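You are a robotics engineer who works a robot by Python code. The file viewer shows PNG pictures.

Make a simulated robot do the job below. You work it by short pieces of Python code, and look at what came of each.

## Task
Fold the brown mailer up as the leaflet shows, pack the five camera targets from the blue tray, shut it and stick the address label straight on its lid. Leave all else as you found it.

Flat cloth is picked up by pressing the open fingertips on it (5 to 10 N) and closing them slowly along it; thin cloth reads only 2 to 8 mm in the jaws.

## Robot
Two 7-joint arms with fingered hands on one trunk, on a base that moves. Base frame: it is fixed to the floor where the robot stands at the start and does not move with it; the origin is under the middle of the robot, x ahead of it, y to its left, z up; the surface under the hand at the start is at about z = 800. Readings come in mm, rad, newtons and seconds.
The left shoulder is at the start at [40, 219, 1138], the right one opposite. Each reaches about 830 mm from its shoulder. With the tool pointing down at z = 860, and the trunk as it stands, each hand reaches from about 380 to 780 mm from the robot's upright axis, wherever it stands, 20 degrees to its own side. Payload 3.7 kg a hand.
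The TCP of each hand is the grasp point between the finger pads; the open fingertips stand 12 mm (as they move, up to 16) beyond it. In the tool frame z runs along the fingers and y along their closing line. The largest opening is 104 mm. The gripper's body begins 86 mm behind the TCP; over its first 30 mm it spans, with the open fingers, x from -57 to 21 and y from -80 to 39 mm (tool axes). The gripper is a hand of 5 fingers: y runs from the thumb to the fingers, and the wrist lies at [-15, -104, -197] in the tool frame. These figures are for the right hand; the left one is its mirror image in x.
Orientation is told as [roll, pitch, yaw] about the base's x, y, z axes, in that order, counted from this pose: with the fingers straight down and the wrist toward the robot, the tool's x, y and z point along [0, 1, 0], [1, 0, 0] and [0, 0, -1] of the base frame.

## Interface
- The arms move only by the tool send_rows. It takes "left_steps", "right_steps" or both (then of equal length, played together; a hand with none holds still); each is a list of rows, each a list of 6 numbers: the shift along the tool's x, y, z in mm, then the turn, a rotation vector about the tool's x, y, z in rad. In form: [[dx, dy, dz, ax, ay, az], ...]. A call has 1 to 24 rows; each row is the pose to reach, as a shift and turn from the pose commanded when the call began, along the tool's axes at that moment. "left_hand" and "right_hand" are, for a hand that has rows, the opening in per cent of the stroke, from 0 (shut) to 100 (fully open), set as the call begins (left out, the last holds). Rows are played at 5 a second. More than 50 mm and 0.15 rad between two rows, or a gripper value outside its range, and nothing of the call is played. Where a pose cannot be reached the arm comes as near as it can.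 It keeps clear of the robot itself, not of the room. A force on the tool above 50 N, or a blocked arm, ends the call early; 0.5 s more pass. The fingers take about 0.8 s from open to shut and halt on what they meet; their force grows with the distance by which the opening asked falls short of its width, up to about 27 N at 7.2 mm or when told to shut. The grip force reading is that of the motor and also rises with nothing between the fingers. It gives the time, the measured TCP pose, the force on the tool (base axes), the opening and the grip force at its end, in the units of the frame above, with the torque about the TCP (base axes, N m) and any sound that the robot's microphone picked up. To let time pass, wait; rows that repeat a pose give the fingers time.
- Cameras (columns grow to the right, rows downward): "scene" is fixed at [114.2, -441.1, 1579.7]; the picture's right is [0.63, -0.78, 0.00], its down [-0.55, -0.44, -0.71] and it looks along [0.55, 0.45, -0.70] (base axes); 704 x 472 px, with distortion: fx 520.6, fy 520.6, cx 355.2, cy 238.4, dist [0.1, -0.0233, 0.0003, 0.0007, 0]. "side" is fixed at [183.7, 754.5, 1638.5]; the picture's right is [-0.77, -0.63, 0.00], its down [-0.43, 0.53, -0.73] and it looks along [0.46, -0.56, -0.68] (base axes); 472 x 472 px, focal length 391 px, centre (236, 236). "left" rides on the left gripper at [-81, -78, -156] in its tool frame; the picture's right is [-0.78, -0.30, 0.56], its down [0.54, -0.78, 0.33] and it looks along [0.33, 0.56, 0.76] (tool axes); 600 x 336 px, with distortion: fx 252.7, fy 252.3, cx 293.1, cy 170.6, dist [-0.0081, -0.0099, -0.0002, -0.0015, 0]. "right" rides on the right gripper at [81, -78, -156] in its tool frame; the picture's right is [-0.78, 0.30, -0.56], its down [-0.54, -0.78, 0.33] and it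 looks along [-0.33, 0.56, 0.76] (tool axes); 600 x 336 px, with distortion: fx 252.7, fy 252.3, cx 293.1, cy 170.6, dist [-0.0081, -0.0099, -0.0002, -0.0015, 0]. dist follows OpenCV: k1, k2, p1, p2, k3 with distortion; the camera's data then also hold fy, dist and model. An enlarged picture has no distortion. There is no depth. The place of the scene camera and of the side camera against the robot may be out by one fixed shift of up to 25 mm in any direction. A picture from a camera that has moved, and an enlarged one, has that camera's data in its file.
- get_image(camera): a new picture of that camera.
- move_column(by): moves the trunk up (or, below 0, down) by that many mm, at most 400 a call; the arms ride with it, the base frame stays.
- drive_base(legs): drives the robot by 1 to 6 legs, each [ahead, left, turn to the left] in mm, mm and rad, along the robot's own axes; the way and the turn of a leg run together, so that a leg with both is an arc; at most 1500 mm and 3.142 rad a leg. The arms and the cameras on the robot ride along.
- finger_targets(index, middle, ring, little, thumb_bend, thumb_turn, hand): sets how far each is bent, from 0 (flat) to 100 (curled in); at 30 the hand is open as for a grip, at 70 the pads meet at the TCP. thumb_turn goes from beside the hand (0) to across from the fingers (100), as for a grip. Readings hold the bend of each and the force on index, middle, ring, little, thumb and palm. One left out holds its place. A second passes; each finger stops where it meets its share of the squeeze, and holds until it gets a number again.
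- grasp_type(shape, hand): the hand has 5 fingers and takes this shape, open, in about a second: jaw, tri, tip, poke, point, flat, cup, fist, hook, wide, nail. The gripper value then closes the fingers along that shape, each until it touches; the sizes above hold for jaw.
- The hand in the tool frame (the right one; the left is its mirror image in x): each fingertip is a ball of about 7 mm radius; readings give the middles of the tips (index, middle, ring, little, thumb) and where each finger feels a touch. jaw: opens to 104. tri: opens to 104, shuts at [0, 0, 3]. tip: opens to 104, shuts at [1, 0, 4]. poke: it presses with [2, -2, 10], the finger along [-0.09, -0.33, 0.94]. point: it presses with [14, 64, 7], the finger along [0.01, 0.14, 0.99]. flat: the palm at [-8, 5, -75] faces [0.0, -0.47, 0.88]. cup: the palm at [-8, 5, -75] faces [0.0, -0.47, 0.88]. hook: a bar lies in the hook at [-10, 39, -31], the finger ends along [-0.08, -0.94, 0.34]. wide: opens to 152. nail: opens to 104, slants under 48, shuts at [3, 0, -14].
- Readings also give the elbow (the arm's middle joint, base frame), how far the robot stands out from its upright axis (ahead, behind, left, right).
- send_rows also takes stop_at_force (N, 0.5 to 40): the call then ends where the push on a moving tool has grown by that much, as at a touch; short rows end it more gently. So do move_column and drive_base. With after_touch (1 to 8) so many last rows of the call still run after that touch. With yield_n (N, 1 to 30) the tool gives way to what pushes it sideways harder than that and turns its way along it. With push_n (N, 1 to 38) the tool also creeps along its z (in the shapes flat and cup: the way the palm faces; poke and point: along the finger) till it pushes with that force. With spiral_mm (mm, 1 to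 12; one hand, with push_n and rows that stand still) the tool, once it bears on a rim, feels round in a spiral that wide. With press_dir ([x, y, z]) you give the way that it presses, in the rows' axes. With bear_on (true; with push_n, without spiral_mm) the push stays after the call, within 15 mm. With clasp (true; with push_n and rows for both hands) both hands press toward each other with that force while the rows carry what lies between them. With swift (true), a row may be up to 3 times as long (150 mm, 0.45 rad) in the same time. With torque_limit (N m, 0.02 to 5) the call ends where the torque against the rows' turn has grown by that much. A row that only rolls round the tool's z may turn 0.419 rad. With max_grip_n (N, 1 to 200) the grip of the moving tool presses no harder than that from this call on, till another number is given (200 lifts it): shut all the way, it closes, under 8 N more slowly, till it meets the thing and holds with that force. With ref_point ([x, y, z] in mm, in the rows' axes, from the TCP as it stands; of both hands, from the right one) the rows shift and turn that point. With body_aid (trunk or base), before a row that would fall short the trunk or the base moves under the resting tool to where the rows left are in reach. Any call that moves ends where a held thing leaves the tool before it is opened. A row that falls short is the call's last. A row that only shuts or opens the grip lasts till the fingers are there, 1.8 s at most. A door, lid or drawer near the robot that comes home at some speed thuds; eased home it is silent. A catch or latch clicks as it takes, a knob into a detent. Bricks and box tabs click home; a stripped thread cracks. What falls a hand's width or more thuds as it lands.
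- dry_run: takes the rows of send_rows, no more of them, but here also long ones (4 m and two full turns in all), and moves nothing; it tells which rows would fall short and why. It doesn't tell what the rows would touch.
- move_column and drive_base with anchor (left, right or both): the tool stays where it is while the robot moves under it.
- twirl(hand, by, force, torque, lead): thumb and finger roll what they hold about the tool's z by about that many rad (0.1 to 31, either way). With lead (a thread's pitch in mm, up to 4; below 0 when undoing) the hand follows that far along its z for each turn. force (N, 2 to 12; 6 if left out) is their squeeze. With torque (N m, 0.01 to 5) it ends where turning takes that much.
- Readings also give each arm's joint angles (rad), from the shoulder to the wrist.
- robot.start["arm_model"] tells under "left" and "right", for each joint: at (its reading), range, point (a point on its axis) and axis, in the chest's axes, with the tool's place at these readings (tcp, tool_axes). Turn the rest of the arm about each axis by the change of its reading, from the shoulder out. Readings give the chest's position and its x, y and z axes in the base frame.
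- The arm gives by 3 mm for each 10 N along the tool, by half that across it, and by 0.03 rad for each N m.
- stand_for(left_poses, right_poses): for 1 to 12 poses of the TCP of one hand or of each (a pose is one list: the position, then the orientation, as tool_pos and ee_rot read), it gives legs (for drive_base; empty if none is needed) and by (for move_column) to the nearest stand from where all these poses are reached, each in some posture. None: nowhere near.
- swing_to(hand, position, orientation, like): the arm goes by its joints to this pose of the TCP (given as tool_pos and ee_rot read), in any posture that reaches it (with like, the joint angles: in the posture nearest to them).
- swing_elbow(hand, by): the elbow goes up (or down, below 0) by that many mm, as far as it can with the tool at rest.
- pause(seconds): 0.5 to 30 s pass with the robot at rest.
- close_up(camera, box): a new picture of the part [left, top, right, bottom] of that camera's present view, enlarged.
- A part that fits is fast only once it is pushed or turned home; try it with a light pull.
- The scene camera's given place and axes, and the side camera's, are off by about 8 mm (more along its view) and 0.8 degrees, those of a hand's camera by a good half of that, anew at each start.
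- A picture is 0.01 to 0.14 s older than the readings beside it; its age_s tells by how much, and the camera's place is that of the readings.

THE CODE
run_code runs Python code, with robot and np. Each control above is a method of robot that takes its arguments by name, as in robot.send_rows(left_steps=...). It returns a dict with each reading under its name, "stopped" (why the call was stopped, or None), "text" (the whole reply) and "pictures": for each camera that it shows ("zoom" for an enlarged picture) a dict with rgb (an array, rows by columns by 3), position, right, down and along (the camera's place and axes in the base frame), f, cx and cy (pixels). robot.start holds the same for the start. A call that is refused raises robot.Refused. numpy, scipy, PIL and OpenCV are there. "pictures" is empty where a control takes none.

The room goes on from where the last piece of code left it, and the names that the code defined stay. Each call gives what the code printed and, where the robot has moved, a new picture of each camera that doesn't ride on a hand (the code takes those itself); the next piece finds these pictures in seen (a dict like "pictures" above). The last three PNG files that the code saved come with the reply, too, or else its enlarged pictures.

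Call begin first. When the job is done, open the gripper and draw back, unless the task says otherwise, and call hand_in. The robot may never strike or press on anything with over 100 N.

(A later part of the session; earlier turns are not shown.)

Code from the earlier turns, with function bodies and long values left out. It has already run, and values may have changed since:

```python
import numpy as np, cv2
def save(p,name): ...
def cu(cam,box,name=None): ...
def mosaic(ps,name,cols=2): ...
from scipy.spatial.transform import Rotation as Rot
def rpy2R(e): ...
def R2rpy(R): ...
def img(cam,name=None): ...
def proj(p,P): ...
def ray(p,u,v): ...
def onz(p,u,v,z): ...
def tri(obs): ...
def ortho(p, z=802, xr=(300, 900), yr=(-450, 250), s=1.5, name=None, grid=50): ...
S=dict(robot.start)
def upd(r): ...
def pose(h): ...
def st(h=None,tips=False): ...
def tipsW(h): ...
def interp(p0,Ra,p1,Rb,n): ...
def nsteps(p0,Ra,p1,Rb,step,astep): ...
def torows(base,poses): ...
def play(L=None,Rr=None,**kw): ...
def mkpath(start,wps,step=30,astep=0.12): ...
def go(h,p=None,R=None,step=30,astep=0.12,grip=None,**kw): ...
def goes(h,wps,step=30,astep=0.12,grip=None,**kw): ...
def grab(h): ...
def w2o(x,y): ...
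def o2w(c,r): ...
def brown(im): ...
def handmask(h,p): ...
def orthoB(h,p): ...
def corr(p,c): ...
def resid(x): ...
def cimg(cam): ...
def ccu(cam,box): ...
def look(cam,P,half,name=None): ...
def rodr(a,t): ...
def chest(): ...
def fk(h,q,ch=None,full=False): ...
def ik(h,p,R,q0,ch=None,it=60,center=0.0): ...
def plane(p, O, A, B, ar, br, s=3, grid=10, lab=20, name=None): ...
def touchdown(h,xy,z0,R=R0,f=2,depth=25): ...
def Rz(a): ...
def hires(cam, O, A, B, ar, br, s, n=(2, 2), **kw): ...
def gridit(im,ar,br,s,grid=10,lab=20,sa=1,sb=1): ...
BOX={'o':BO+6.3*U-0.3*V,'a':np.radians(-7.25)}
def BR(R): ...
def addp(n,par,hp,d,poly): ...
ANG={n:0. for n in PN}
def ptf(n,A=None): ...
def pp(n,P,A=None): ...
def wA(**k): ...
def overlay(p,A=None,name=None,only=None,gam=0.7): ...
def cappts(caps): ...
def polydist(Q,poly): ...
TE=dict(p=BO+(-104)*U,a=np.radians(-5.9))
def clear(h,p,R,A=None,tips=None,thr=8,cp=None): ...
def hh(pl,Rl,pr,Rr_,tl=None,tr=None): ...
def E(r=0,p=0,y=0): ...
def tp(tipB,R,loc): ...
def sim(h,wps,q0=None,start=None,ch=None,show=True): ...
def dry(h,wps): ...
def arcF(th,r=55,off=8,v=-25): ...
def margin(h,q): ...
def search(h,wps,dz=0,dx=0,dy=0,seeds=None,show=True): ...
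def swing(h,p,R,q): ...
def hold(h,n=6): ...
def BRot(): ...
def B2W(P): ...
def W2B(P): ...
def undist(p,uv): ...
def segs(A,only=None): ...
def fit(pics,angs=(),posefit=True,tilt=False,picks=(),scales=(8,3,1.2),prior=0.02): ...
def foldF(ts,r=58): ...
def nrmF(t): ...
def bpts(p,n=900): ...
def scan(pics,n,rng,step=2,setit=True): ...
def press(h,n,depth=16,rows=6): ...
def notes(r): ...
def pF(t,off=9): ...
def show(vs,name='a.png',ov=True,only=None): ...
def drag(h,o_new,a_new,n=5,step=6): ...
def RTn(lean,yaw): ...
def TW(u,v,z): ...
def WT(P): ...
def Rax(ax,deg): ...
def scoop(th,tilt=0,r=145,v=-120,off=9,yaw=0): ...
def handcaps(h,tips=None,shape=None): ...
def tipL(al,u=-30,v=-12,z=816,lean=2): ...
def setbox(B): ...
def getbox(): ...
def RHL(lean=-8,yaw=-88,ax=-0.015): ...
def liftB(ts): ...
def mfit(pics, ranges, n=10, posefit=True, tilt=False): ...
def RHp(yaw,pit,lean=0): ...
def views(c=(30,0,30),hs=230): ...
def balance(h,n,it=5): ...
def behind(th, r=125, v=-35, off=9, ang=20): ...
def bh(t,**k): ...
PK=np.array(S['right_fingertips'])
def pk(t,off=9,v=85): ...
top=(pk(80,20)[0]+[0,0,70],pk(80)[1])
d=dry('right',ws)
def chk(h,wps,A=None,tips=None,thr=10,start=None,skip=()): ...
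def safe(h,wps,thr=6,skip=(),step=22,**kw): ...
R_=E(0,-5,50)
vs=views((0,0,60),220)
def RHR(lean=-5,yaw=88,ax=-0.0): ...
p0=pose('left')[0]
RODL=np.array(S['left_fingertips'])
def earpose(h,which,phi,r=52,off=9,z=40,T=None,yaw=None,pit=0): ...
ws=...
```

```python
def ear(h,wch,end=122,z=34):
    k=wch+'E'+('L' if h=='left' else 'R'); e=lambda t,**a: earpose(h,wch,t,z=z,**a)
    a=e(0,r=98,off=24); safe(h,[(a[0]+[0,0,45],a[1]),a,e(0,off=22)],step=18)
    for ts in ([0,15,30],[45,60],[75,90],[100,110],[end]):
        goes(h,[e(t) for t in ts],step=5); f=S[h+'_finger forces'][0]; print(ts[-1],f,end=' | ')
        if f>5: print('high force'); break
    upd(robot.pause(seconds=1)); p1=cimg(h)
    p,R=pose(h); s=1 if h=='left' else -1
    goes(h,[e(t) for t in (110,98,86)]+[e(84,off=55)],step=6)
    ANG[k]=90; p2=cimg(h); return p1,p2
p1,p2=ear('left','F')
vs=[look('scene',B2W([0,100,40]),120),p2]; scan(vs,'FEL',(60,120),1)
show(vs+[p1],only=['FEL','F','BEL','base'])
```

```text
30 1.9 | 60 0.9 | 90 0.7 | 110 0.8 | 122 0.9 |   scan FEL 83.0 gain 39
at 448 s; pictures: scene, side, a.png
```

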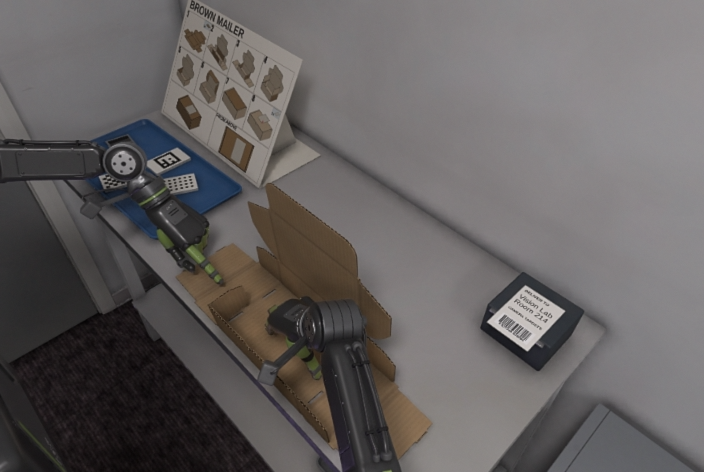

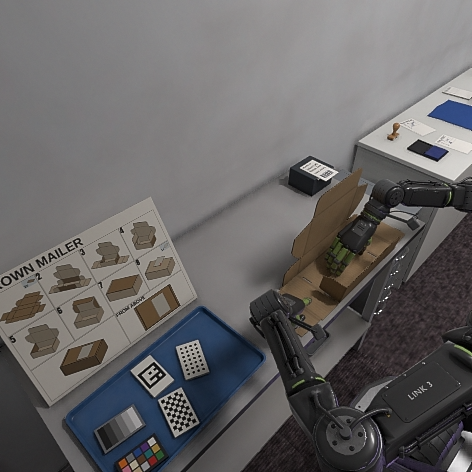

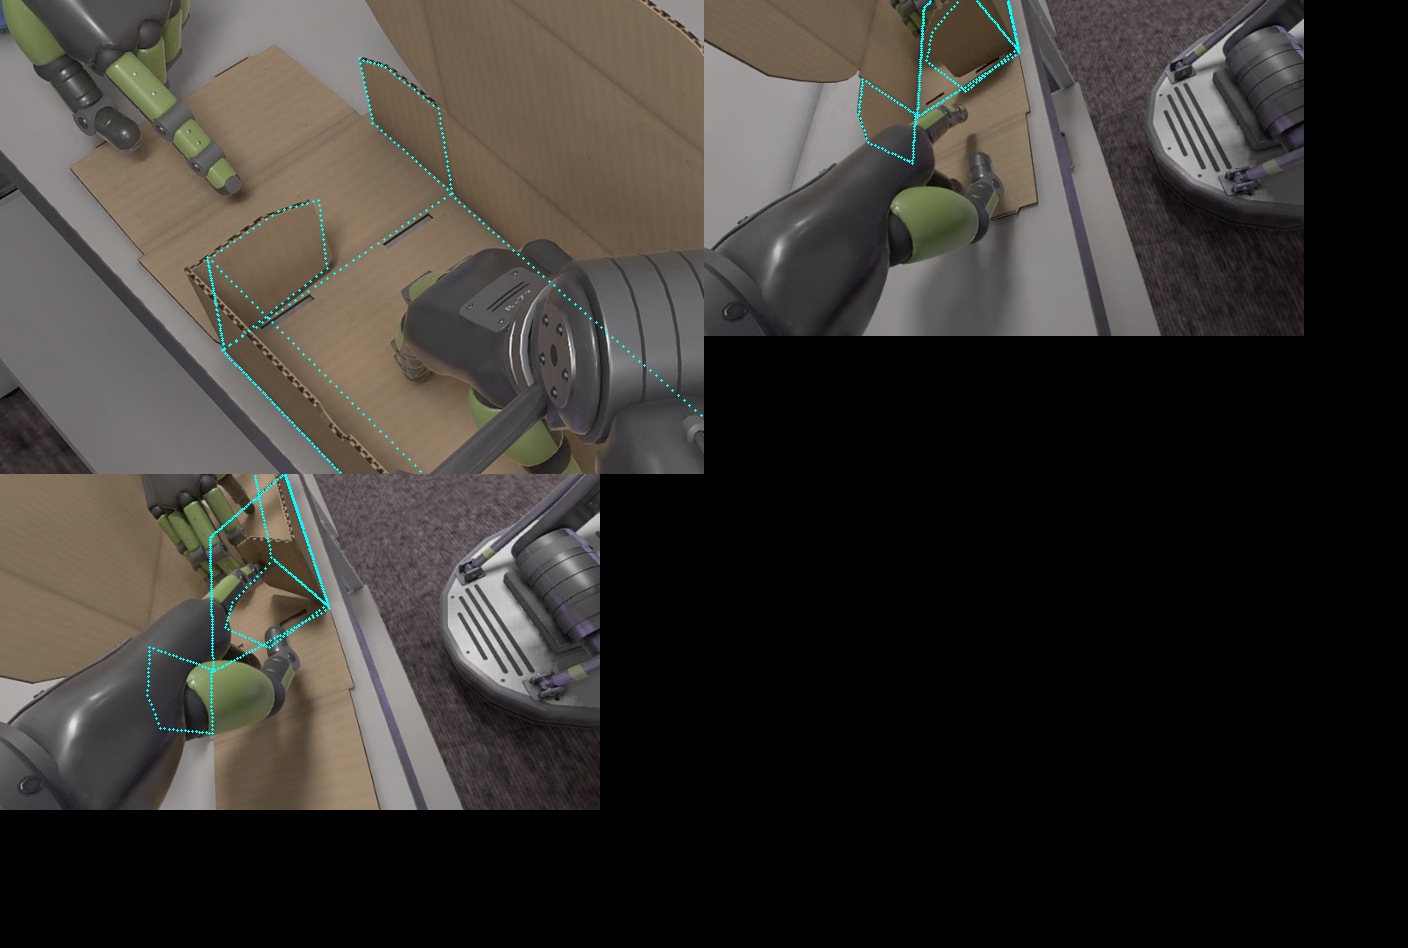

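```python
ANG['F']=87; ANG['FEL']=88
go('left',pose('left')[0]+BR(np.eye(3))@[0,45,10],None,step=15)
p1,p2=ear('left','B')
go('left',pose('left')[0]+BR(np.eye(3))@[-30,50,50],None,step=15)
vs=[look('scene',B2W([0,100,40]),130),look('side',B2W([0,40,40]),200),cimg('left')]; mfit(vs,{'F':(80,95),'B':(84,96),'FEL':(70,105),'BEL':(70,105)},n=2)
show(vs,only=['FEL','F','BEL','B'])
```

```text
30 1.3 | 60 0.6 | 90 0.9 | 110 2.2 | 122 8.3 | high force
  fit o [460.7 -35.3 801. ] a -10.68 tilt [0. 0.] {'F': np.float64(82.6), 'B': np.float64(96.6), 'FEL': np.float64(89.3), 'BEL': np.float64(111.2)} med 2.2 in 0.47
at 474 s; pictures: scene, side, a.png
```

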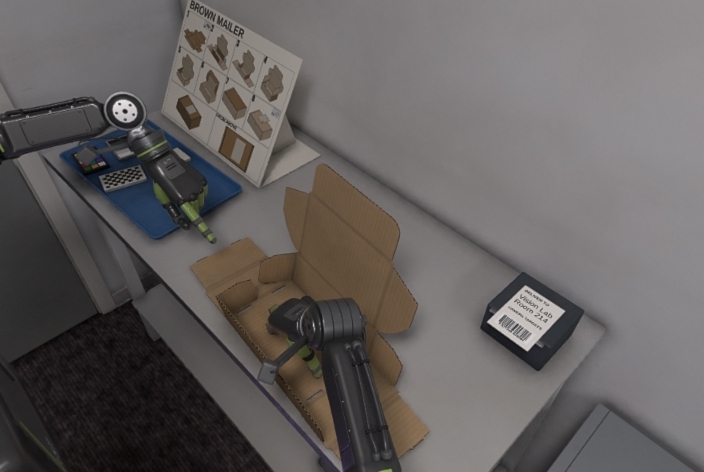

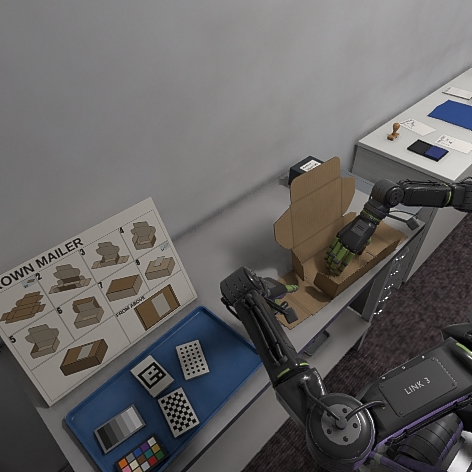

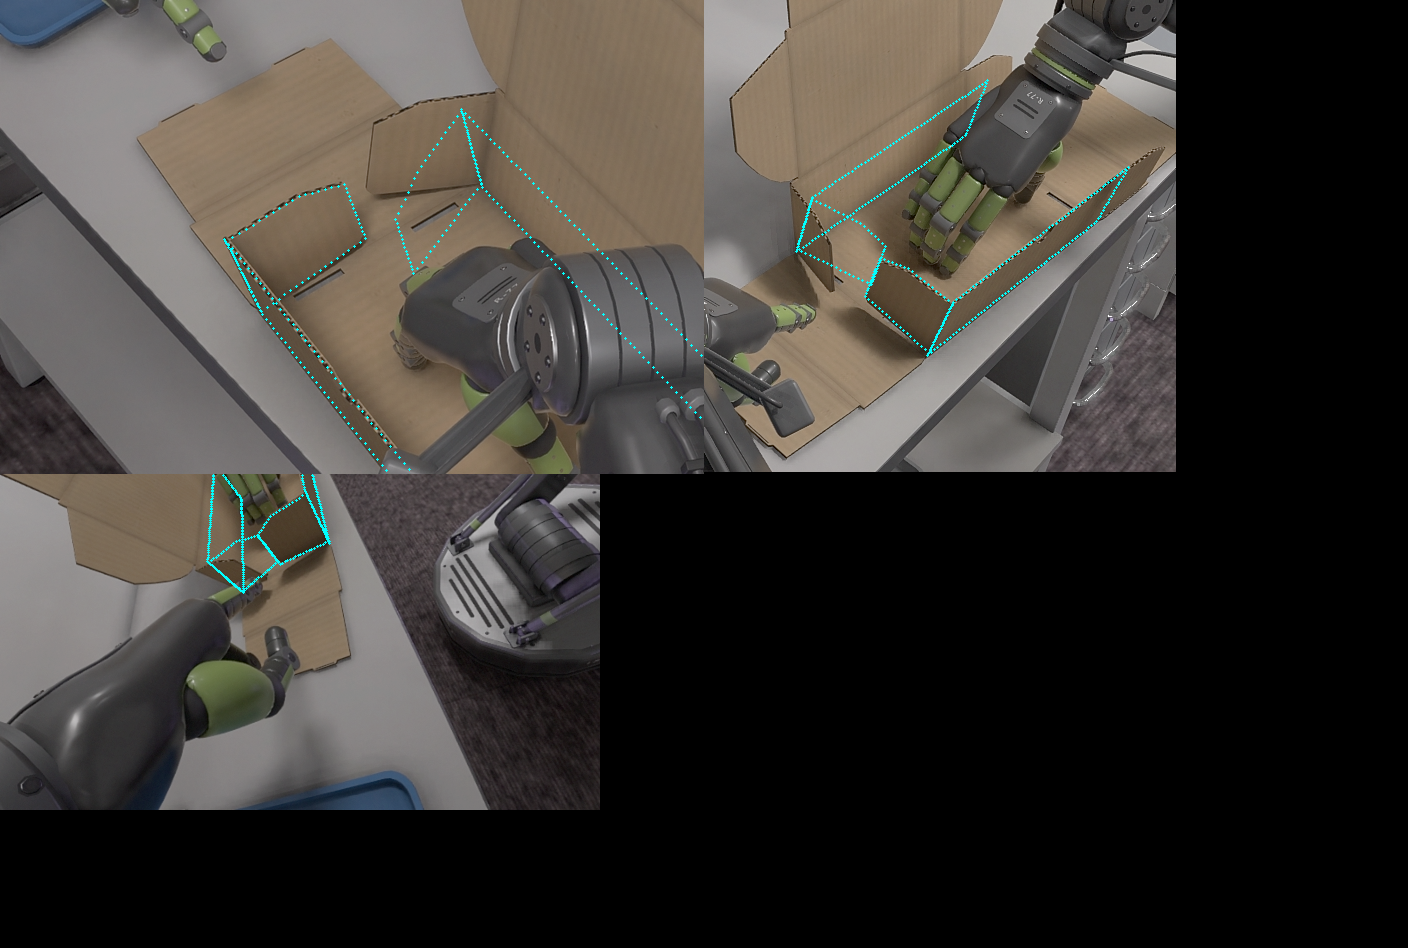

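```python
def big(p,box,k=3):
    im=np.asarray(p['rgb']).astype(np.uint8)[box[1]:box[3],box[0]:box[2]]; im=np.clip(255*(im/255.)**0.65,0,255).astype(np.uint8)
    return {'rgb':cv2.resize(im,None,fx=k,fy=k,interpolation=cv2.INTER_CUBIC)}
vs=[look('scene',B2W([30,30,80]),220),look('side',B2W([30,0,80]),260)]; mfit(vs,{'B':(60,96),'lid':(-10,12),'F':(76,95),'FEL':(70,105),'BEL':(50,105)},n=3)
mosaic([big(p1,[110,0,400,190],2.4),big(p2,[110,0,400,190],2.4),overlay(vs[0]),overlay(vs[1])],'a.png'); st()
```

```text
fit o [460.7 -34.3 801. ] a -10.56 tilt [0. 0.] {'B': np.float64(77.3), 'lid': np.float64(0.1), 'F': np.float64(82.7), 'FEL': np.float64(88.5), 'BEL': np.float64(70.5)} med 1.08 in 0.68
left pos [478.4 277.8 869.1] rpy [ 0.005  0.005 -1.517] F [0.1 0.  0.5] w 48.4 ff [0.0, 0.1, 0.0, 0.0, 0.0, 0.1] fingers
right pos [438.2 -57.9 813. ] rpy [-0.098 -0.019  1.442] F [ 2.   0.6 17. ] w 91.4 ff [0.0, 6.4, 0.0, 0.0, 11.3, 0.1] jaw
at 477 s; pictures: a.png
```

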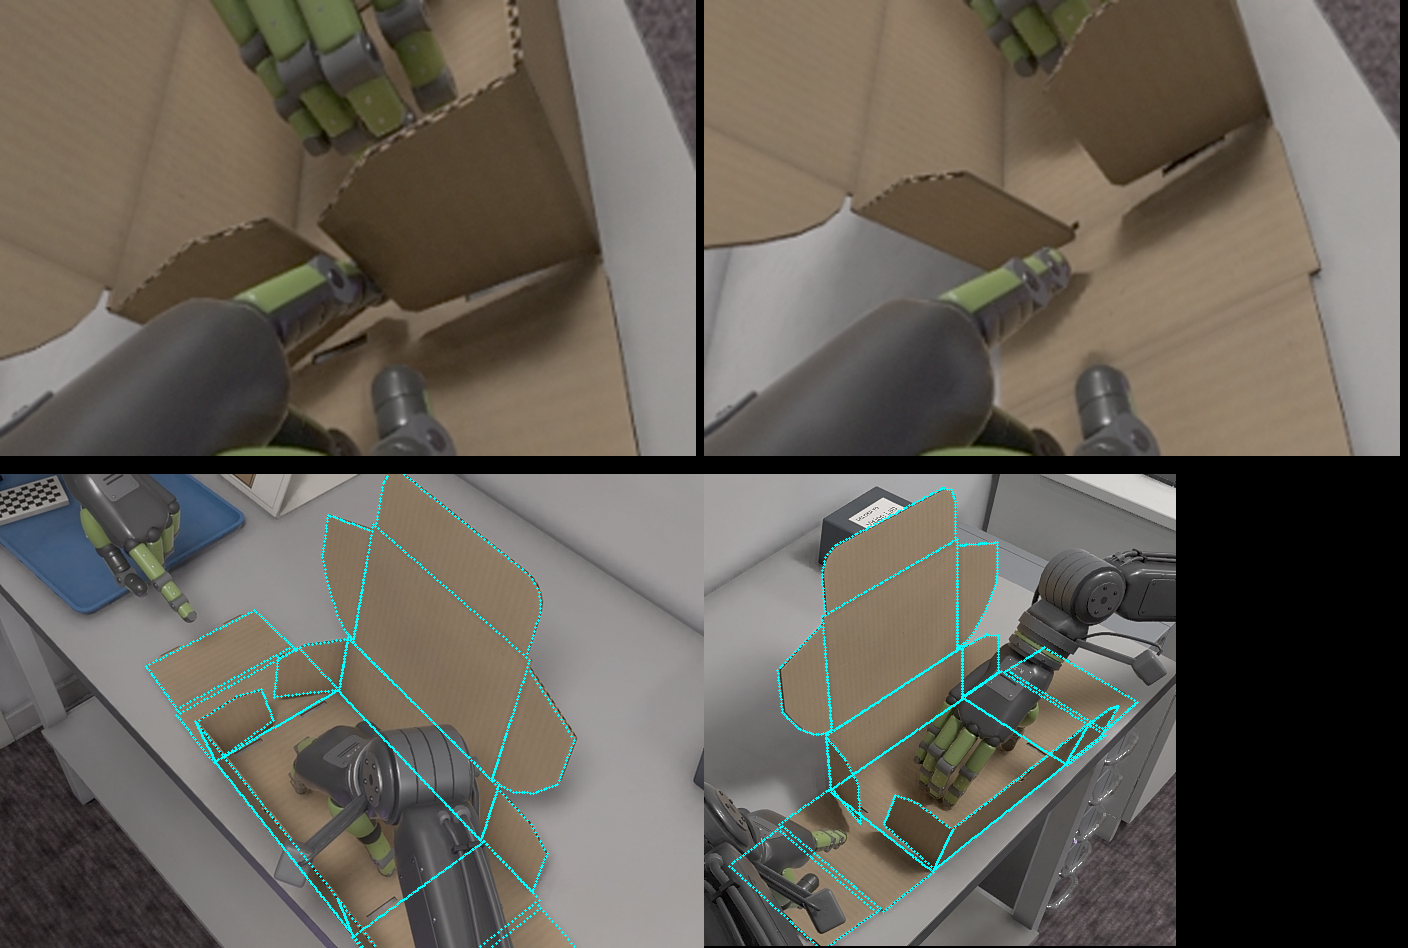

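```python
Bn=getbox(); An=dict(ANG)
mfit([p1],{'B':(55,96),'F':(76,95),'FEL':(70,115),'BEL':(70,130)},n=4,posefit=False)
o=overlay(p1); cp=cappts(handcaps('left')); 
BOX['o'][:2]=[449.3,-33.9]; BOX['a']=np.radians(-5.4); w=earpose('left','B',122,z=34); setbox(Bn)
print(clear('left',*w,thr=15), W2B(w[0]+w[1]@RODL[0]).round())
mosaic([big(o,[110,0,400,230],3)],'a.png',cols=1)
ANG.update(An)
```

```text
fit o [460.7 -34.3 801. ] a -10.56 tilt [0. 0.] {'B': np.float64(88.5), 'F': np.float64(81.8), 'FEL': np.float64(91.7), 'BEL': np.float64(109.9)} med 3.42 in 0.38
{'FEL:i1': 4, 'FEL:i2': 2, 'FEL:i3': 7, 'BEL:i2': 5, 'BEL:i3': -2} [ 5. 95. 32.]
at 477 s; pictures: a.png
```

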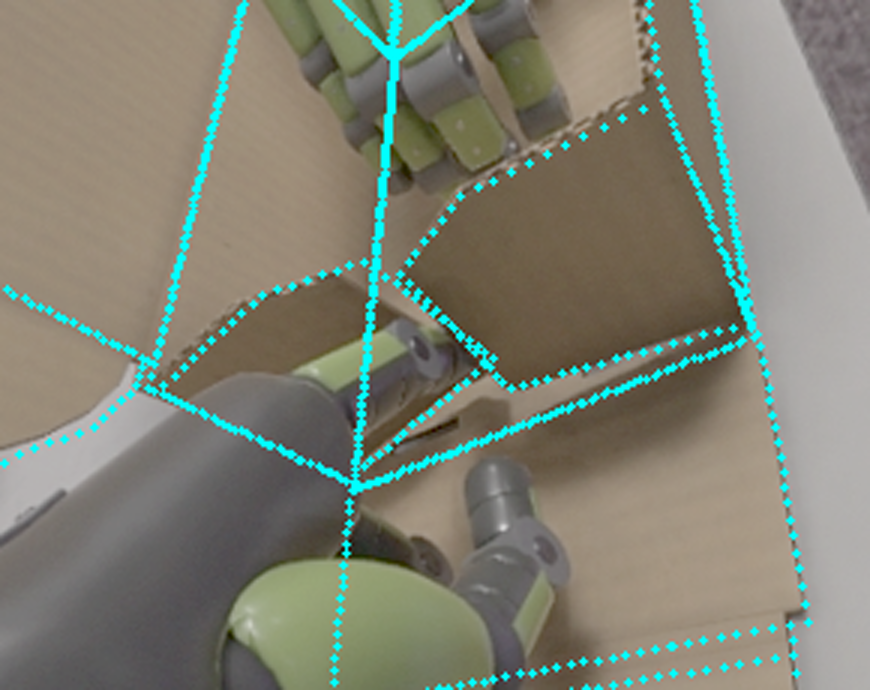

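```python
def earpose(h,which,phi,r=46,off=9,z=36,T=None,yaw=None,pit=0):
    s=1 if h=='left' else -1; b=1 if which=='B' else -1; T=np.array(S[h+'_fingertips']) if T is None else T
    k=which+'E'+('L' if s>0 else 'R')
    tip=pp(k,[b*(71.7+z),s*(112.5+r-0.06*phi+4),-off],wA(**{k:phi}))
    if yaw is None: yaw=np.interp(phi,[0,50,126],[92,88,80]) if b>0 else np.interp(phi,[0,60,126],[68,72,82])
    R=E(0,pit,-s*yaw); return tip-R@T[0],R
def ear(h,wch,start=0,end=116):
    k=wch+'E'+('L' if h=='left' else 'R'); T=np.array(S[h+'_fingertips']); e=lambda t,**a: earpose(h,wch,t,T=T,**a)
    if start==0: a=e(0,r=98,off=24); safe(h,[(a[0]+[0,0,45],a[1]),a,e(0,off=22)],step=18)
    else: safe(h,[e(start,off=45),e(start,off=20)],step=15)
    last=start
    for t in [x for x in (15,30,50,70,85,95,103,110) if start<x<end]+[end]:
        goes(h,[e(x) for x in np.linspace(last,t,4)],step=5); last=t; f=S[h+'_finger forces'][0]; print(t,f,end=' | ')
        if f>3: print('high force'); break
    upd(robot.pause(seconds=0.5)); p1=cimg(h)
    goes(h,[e(t) for t in np.linspace(last,last-32,4)]+[e(last-32,off=50)],step=6)
    ANG[k]=last-31; return p1,cimg(h)
print([clear('left',*earpose('left','B',t),wA(BEL=t),thr=14) for t in (70,116)])
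p1,p2=ear('left','B',start=70)
go('left',pose('left')[0]+BR(np.eye(3))@[-30,50,50],None,step=15)
vs=[look('scene',B2W([30,30,80]),220),look('side',B2W([30,0,80]),260)]; mfit(vs,{'B':(66,90),'F':(76,90),'FEL':(75,100),'BEL':(60,105)},n=2); show(vs)
```

```text
[{'BEL:i2': 7, 'BEL:i3': 1}, {'BEL:i2': 9, 'BEL:i3': 1}]
85 0.3 | 95 0.5 | 103 0.5 | 110 1.0 | 116 0.6 |   fit o [460.8 -34.1 801. ] a -10.55 tilt [0. 0.] {'B': np.float64(77.2), 'F': np.float64(82.4), 'FEL': np.float64(88.4), 'BEL': np.float64(86.7)} med 1.14 in 0.68
at 494 s; pictures: scene, side, a.png
```

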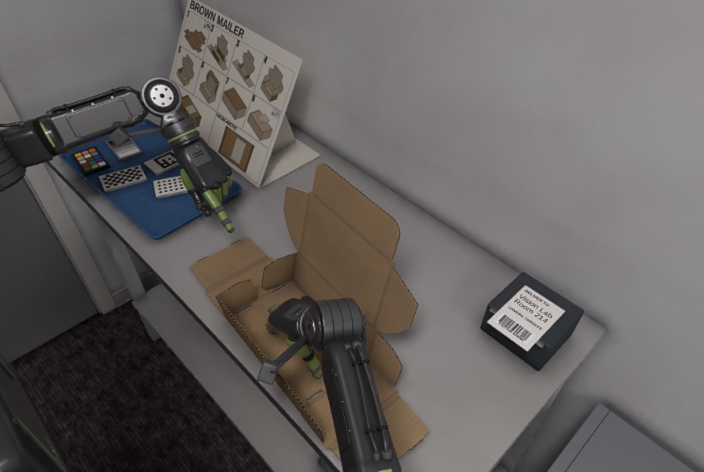

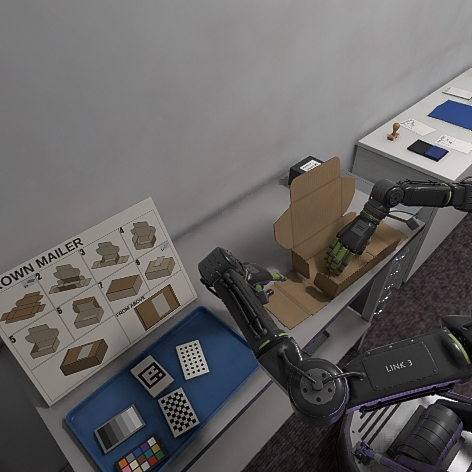

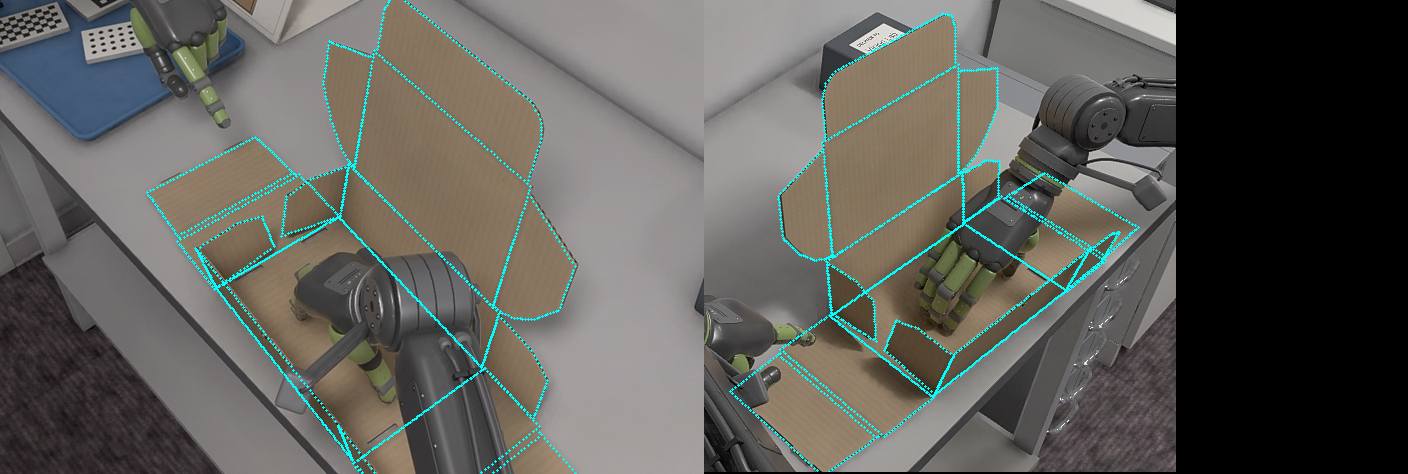

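```python
p0=pose('right')[0]; go('right',p0+[0,0,12],None,step=5); go('right',p0+[0,0,115],None,step=20)
safe('right',[(B2W([-20,-270,130]),E(0,0,80))])
upd(robot.grasp_type(shape='point',hand='right')); upd(robot.finger_targets(index=3,hand='right'))
safe('left',[(B2W([-15,200,130]),RHL(-3))]); upd(robot.grasp_type(shape='jaw',hand='left'))
safe('left',[(B2W([-8,22,125]),RHL(-3)),(B2W([-8,22,24]),RHL(-3,ax=-0.01))],skip=('base','table'),step=18)
press('left',10); balance('left',10); upd(robot.send_rows(left_steps=[[0]*6]*5,push_n=17)); st('left')
vs=views(); fit(vs,[],scales=(2,1.2))
p1,p2=ear('right','F')
go('right',pose('right')[0]+BR(np.eye(3))@[0,-45,10],None,step=15)
vs=[look('scene',B2W([30,-30,80]),220),look('side',B2W([30,-30,80]),260)]; mfit(vs,{'B':(66,90),'F':(70,90),'FER':(60,100)},n=2); show(vs)
```

```text
STOPPED stopped in row 8 (left hand): the force on the tool changed by as much as was asked; the commanded pose now lies on the row's line, as far along as the tool got

left pos [458.4 -11.4 812.5] rpy [ 0.056 -0.027 -1.712] F [0.4 3.1 9.9] w 94.6 ff [0.0, 6.8, 0.0, 0.0, 3.5, 0.1] jaw
  balanced [0.0, 5.8, 0.0, 0.0, 3.6, 0.1] [-0.8, 3.1, 9.8]
left pos [458.2 -12.4 811.6] rpy [ 0.065 -0.024 -1.714] F [-1.2  2.9 16.1] w 94.9 ff [0.0, 6.9, 0.1, 0.0, 9.3, 0.1] jaw
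  fit o [460.7 -34.6 801. ] a -10.53 tilt [0. 0.] {} med 1.01 in 0.72
15 0.6 | 30 1.6 | 50 1.8 | 70 0.5 | 85 0.7 | 95 1.3 | 103 1.2 | 110 0.8 | 116 0.7 |   fit o [460.5 -34.6 801. ] a -10.58 tilt [0. 0.] {'B': np.float64(77.1), 'F': np.float64(82.2), 'FER': np.float64(86.7)} med 0.9 in 0.75
at 545 s; pictures: scene, side, a.png
```

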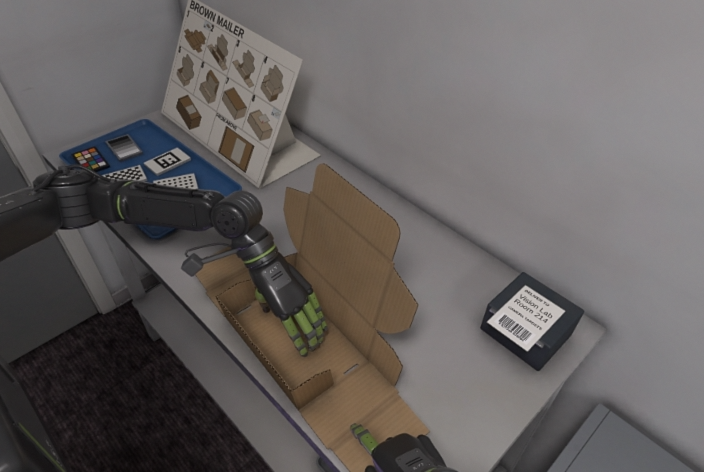

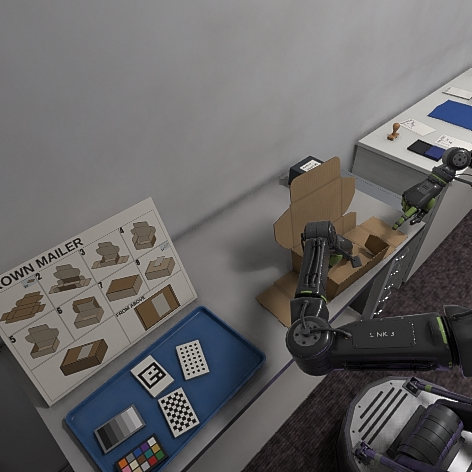

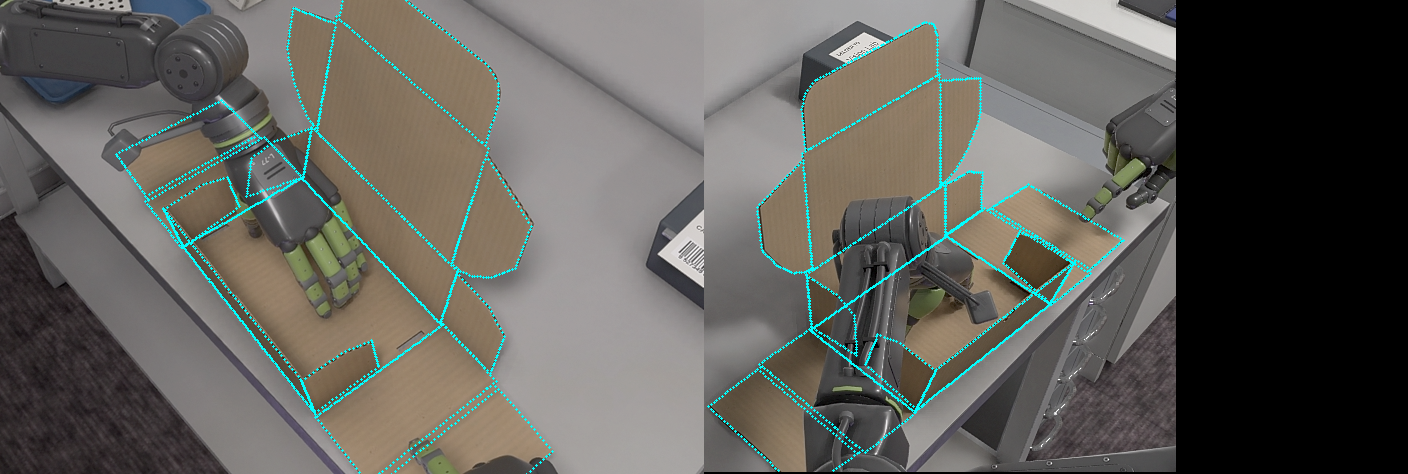

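```python
print([clear('right',*earpose('right','B',t),wA(BER=t),thr=14) for t in (0,30,70,116)])
p1,p2=ear('right','B')
go('right',pose('right')[0]+BR(np.eye(3))@[-20,-70,50],None,step=15)
vs=[look('scene',B2W([30,-30,80]),220),look('side',B2W([30,-30,80]),260)]; mfit(vs,{'B':(66,90),'F':(70,90),'FER':(70,100),'BER':(60,100)},n=2); show(vs)
```

```text
[{'BER:i1': 3, 'BER:i2': -3, 'BER:i3': -1}, {'BER:i1': 10, 'BER:i2': 2, 'BER:i3': 1}, {'BER:i2': 6, 'BER:i3': 1}, {'BER:i2': 8, 'BER:i3': 1, 'DR:palm': 12}]
15 0.4 | 30 1.7 | 50 1.8 | 70 1.3 | 85 1.1 | 95 1.1 | 103 0.8 | 110 0.9 | 116 0.9 |   fit o [460.6 -34.9 801. ] a -10.55 tilt [0. 0.] {'B': np.float64(77.6), 'F': np.float64(82.0), 'FER': np.float64(87.7), 'BER': np.float64(86.9)} med 0.94 in 0.75
at 572 s; pictures: scene, side, a.png
```

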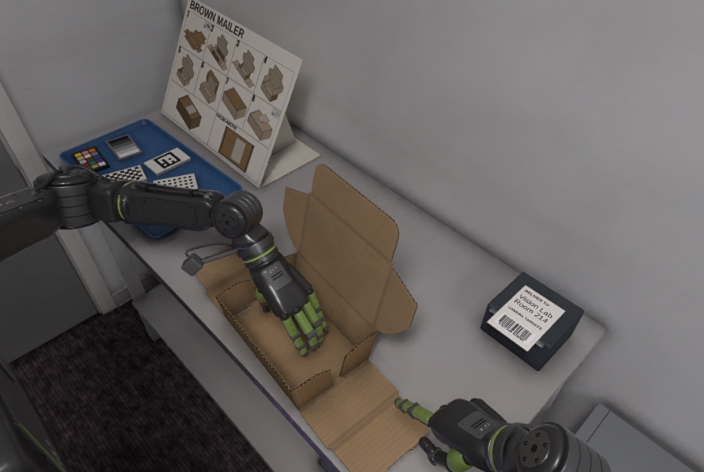

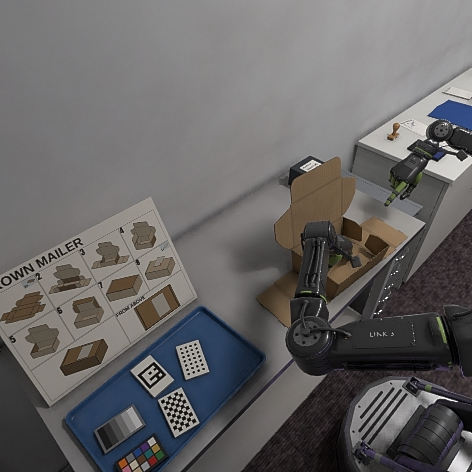

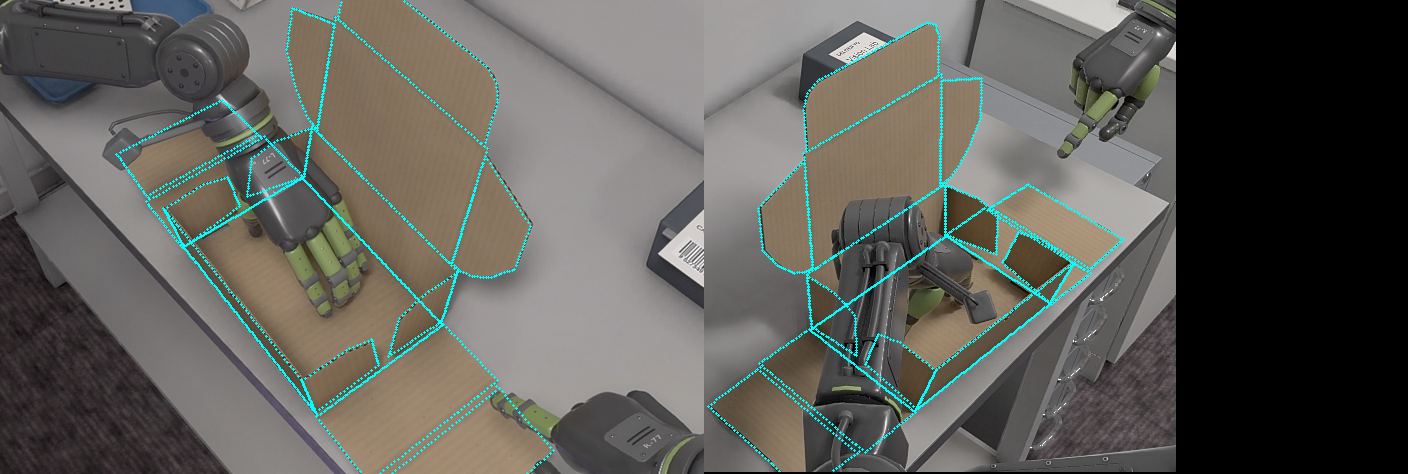

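```python
p0=pose('left')[0]; go('left',p0+[0,0,9],None,step=4,grip=100); print(WT(BOX['o']),WT(p0))
vb=WT(BOX['o'])[1]
safe('left',[(TW(80,vb,823),RTn(4,-90))],skip=('base','table'),step=8)
goes('left',[(TW(40,vb,823),RTn(6,-88)),(TW(-25,vb,823),RTn(6,-87.5))],step=5)
go('left',TW(10,vb,826),None,step=8)
BOX['o']=TW(40,vb,801); BOX['a']=TE['a']
vs=views((20,0,60),230); fit(vs,['F','B']); print(WT(BOX['o']),WT(pp('IR',[[-66,-267,0],[-69,-195,0]])).round(),WT(pp('IL',[[-66,267,0],[-69,195,0]])).round()); show(vs)
def sidepose(h,phi,r=56,off=9,u=-54,yaw=45,pit=None,T=None):
    s=1 if h=='left' else -1; T=np.array(S[h+'_fingertips']) if T is None else T; k='S'+('L' if s>0 else 'R')
    tip=pp(k,[u,s*(114.8+r+8-0.1*max(phi,0)),-off],wA(**{k:phi}))
    R=E(0,np.interp(phi,[0,40,90],[-38,-30,-10]) if pit is None else pit,-s*yaw); return tip-R@T[0],R
def sp(h,t): return sidepose(h,t,u=np.interp(t,[15,45],[-55,-35]),yaw=np.interp(t,[0,90],[45,65]))
ws=[sidepose('right',0,u=-100,off=-60),sidepose('right',0,u=-100,off=26),sidepose('right',0,u=-55,off=26)]+[sp('right',t) for t in (0,15,30,45,70,92)]
for w,t in zip(ws,[0,0,0,0,15,30,45,70,92]): print(t,clear('right',*w,wA(SR=t),thr=8))
print(dry('right',ws)); sim('right',ws);
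```

```text
[ 97.20257825 -27.35004014 801.        ] [ 92.47582012  -5.03485913 813.9       ]
  fit o [402.8 -24.2 801. ] a -6.34 tilt [0. 0.] {'F': np.float64(82.4), 'B': np.float64(79.2)} med 1.0 in 0.74
[ 38.6054946 -22.6365051 801.       ] [[ -29. -289.  801.]
 [ -32. -217.  801.]] [[-25. 245. 801.]
 [-29. 173. 801.]]
0 {}
0 {}
0 {}
0 {'SR:i2': -4, 'SR:i3': -3, 'PR:i1': 7, 'PR:i2': -5, 'PR:i3': -3, 'IR:i1': 3, 'IR:i2': -4, 'IR:i3': 1, 'IR:palm': 8}
15 {'SR:i2': -2, 'SR:i3': -1, 'PR:i1': 8, 'PR:i2': -2, 'PR:i3': -1, 'IR:i1': 3, 'IR:i2': -1, 'IR:i3': 2}
30 {'SR:i2': 1, 'SR:i3': 1, 'PR:i2': 1, 'PR:i3': 2, 'IR:i1': 5, 'IR:i2': 2, 'IR:i3': 5}
45 {'SR:i2': 3, 'SR:i3': 1, 'PR:i2': 3, 'PR:i3': 4, 'IR:i2': 6, 'IR:i3': 7}
70 {'SR:i2': 6, 'SR:i3': 1, 'PR:i2': 8}
92 {'FER:i2': 8, 'FER:i3': 0, 'SR:i3': 1}
every row is in reach
    [ 1.72  2.04 -2.54  2.4   2.83 -0.27 -2.08] 42.7 0.091 elbow [-141. -494. 1074.]
    [ 1.66  1.94 -2.54  2.31  2.83 -0.26 -2.08] 94.3 0.21 elbow [-115. -510. 1084.]
    [ 1.73  1.79 -2.54  2.29  2.83 -0.16 -1.96] 96.5 0.237 elbow [ -72. -527. 1084.]
    [ 1.75  1.82 -2.54  2.3   2.83 -0.17 -1.96] 87.2 0.21 elbow [ -79. -524. 1082.]
    [ 1.76  1.77 -2.54  2.29  2.83 -0.17 -1.95] 65.0 0.161 elbow [ -64. -529. 1084.]
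    [ 1.78  1.68 -2.54  2.28  2.83 -0.16 -1.91] 46.3 0.122 elbow [ -36. -536. 1089.]
    [-0.23  1.4  -0.51  2.17  2.71 -0.19 -1.84] 0.0 0.0 elbow [ -14. -533. 1044.]
    [ 0.49  1.46 -1.06  2.26  1.73 -0.32 -0.72] 0.0 0.0 elbow [  16. -540. 1069.]
    [ 0.63  1.36 -1.01  2.29  1.5  -0.63 -0.42] 0.0 0.0 elbow [  41. -536. 1049.]
at 582 s; pictures: scene, side, a.png
```

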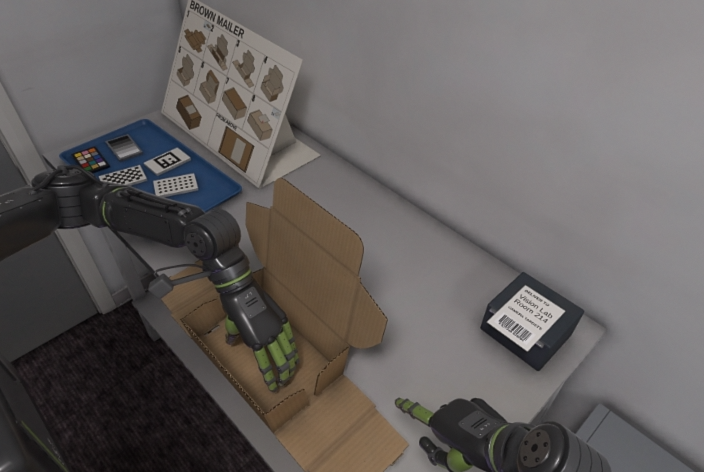

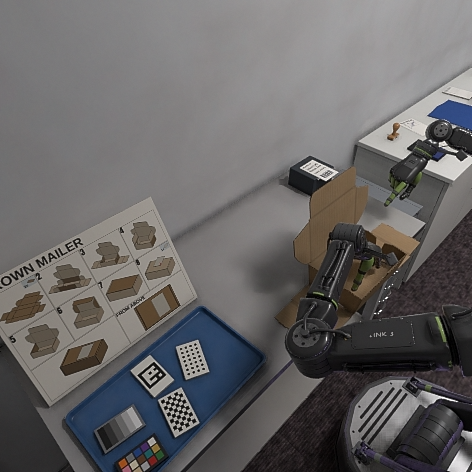

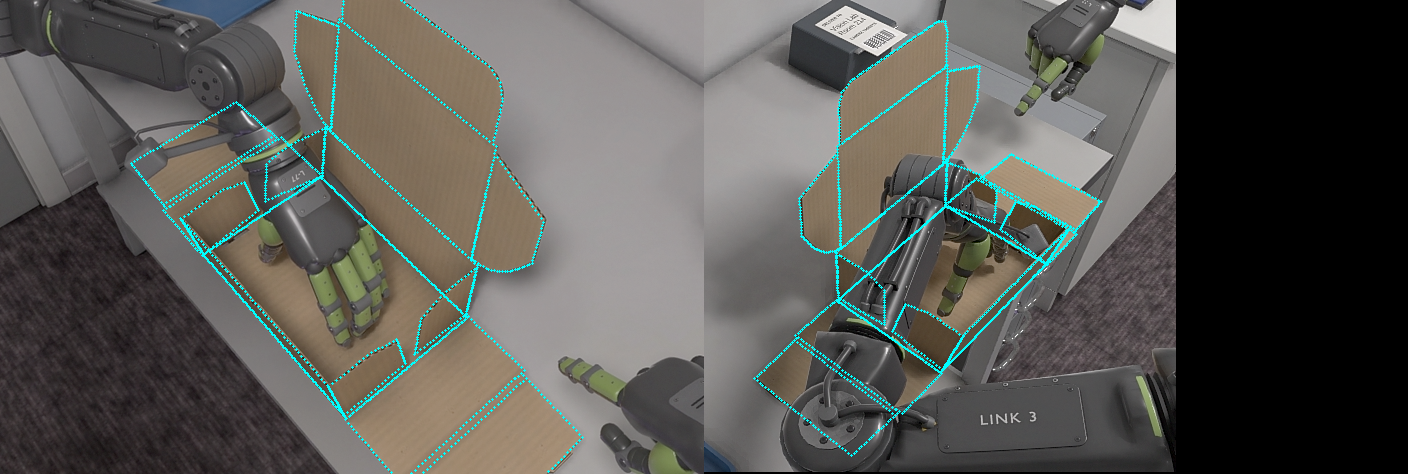

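```python
safe('left',[(B2W([-5,10,30]),RHL(-2)),(B2W([-5,10,125]),RHL(-2))],skip=('base','table'),step=15)
safe('right',[(B2W([20,-340,130]),E(0,-10,70))])
upd(robot.drive_base(legs=[[-110,0,0]],anchor='left')); print(S['robot x, y, heading'],S['stopped']); st()
safe('left',[(B2W([3,15,120]),RHL(-2)),(B2W([3,15,24]),RHL(-2,ax=-0.01))],skip=('base','table'),step=18)
press('left',10); balance('left',10); upd(robot.send_rows(left_steps=[[0]*6]*5,push_n=18)); st('left')
ws=[sidepose('right',0,u=-110,off=-60),sidepose('right',0,u=-110,off=26),sidepose('right',0,u=-55,off=26)]+[sp('right',t) for t in (0,15,30,45,70,92)]
print(dry('right',ws)); sim('right',ws); print(chk('right',ws[:3]))
```

```text
[-102.0, 12.8, -0.126] None
left pos [399.  -13.9 925.6] rpy [ 0.033 -0.018 -1.642] F [-0.6  0.2  0. ] w 100.1 ff [0.0, 0.0, 0.0, 0.0, 0.1, 0.0] jaw
right pos [ 275.9 -348.9  932.1] rpy [ 0.    -0.18   1.114] F [-0.6  0.1 -0.1] w 48.7 ff [0.0, 0.0, 0.0, 0.1, 0.0, 0.0] fingers
  STOPPED stopped in row 8 (left hand): the force on the tool changed by as much as was asked; the commanded pose now lies on the row's line, as far along as the tool got

left pos [407.  -11.4 812.4] rpy [ 0.041 -0.035 -1.647] F [-1.   2.2 10.9] w 100.1 ff [0.1, 10.4, 0.1, 0.0, 0.5, 0.1] jaw
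  balanced [0.0, 4.2, 0.0, 0.0, 4.8, 0.1] [-0.9, 3.2, 9.1]
left pos [407.3  -9.4 811.2] rpy [ 0.048 -0.035 -1.65 ] F [-1.2  3.6 18.1] w 104.1 ff [0.0, 8.4, 0.0, 0.1, 9.7, 0.0] jaw
every row is in reach
    [-0.49  1.08 -0.13  2.13  2.38 -0.23 -1.6 ] 0.0 0.0 elbow [-176. -480.  967.]
    [-0.43  0.7  -0.09  1.86  2.07 -0.53 -1.61] 0.0 0.0 elbow [-196. -401.  879.]
    [-0.22  0.65 -0.13  1.73  1.94 -0.59 -1.48] 0.0 0.0 elbow [-148. -393.  857.]
    [-0.23  0.67 -0.11  1.79  1.89 -0.58 -1.39] 0.0 0.0 elbow [-150. -398.  861.]
    [-0.19  0.76 -0.13  1.84  1.83 -0.62 -1.25] 0.0 0.0 elbow [-139. -421.  877.]
    [-0.08  0.82 -0.19  1.84  1.77 -0.67 -1.11] 0.0 0.0 elbow [-116. -438.  890.]
    [ 0.05  0.87 -0.26  1.85  1.7  -0.75 -0.98] 0.0 0.0 elbow [ -88. -451.  902.]
    [ 0.29  0.92 -0.4   1.89  1.55 -0.93 -0.73] 0.0 0.0 elbow [ -46. -466.  925.]
    [ 0.5   0.89 -0.53  1.89  1.47 -1.12 -0.6 ] 0.0 0.0 elbow [  -4. -462.  935.]
{'hands': 136}
at 599 s; pictures: scene, side
```

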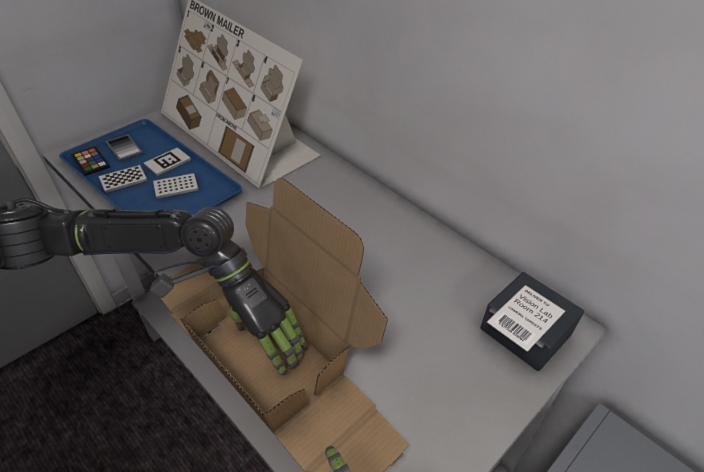

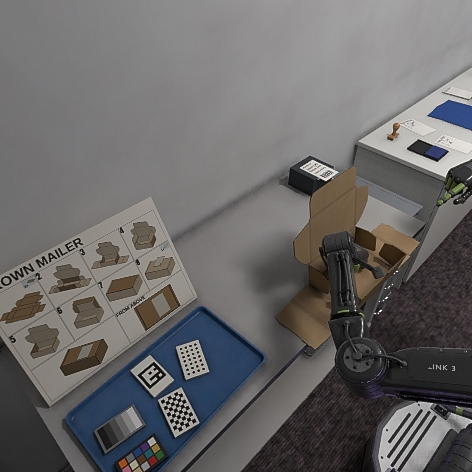

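```python
def sp(h,t): return sidepose(h,t,r=np.interp(t,[0,40],[48,56]),u=np.interp(t,[15,45],[-55,-35]),yaw=np.interp(t,[0,90],[42,65]))
def raise_side(h,end=92):
    o='left' if h=='right' else 'right'
    safe(h,[sidepose(h,0,r=48,u=-115,off=-60,yaw=42),sidepose(h,0,r=48,u=-110,off=26,yaw=42),sidepose(h,0,r=48,u=-55,off=26,yaw=42)],step=15,thr=4)
    last=-8
    for t in (5,15,30,45,60,72,82,end):
        goes(h,[sp(h,x) for x in np.linspace(last,t,4)],step=5); last=t; f=S[h+'_finger forces'][0]; print(t,f,round(sum(S[o+'_finger forces']),1),end=' | ')
        if f>6: print('high force'); break
raise_side('right',90)
ANG['SR']=88
vs=[look('scene',B2W([0,-40,70]),200),look('side',B2W([0,-40,70]),240),cimg('right')]; mfit(vs[:2],{'SR':(70,100),'PR':(-5,25)},n=2); show(vs)
```

```text
5 0.8 18.4 | 15 1.8 18.2 | 30 2.5 18.5 | 45 2.6 18.8 | 60 1.9 18.7 | 72 1.8 19.4 | 82 3.3 18.9 | 90 7.0 19.1 | high force
  fit o [402.8 -25.  801. ] a -6.31 tilt [0. 0.] {'SR': np.float64(92.0), 'PR': np.float64(0.4)} med 1.4 in 0.61
at 621 s; pictures: scene, side, a.png
```

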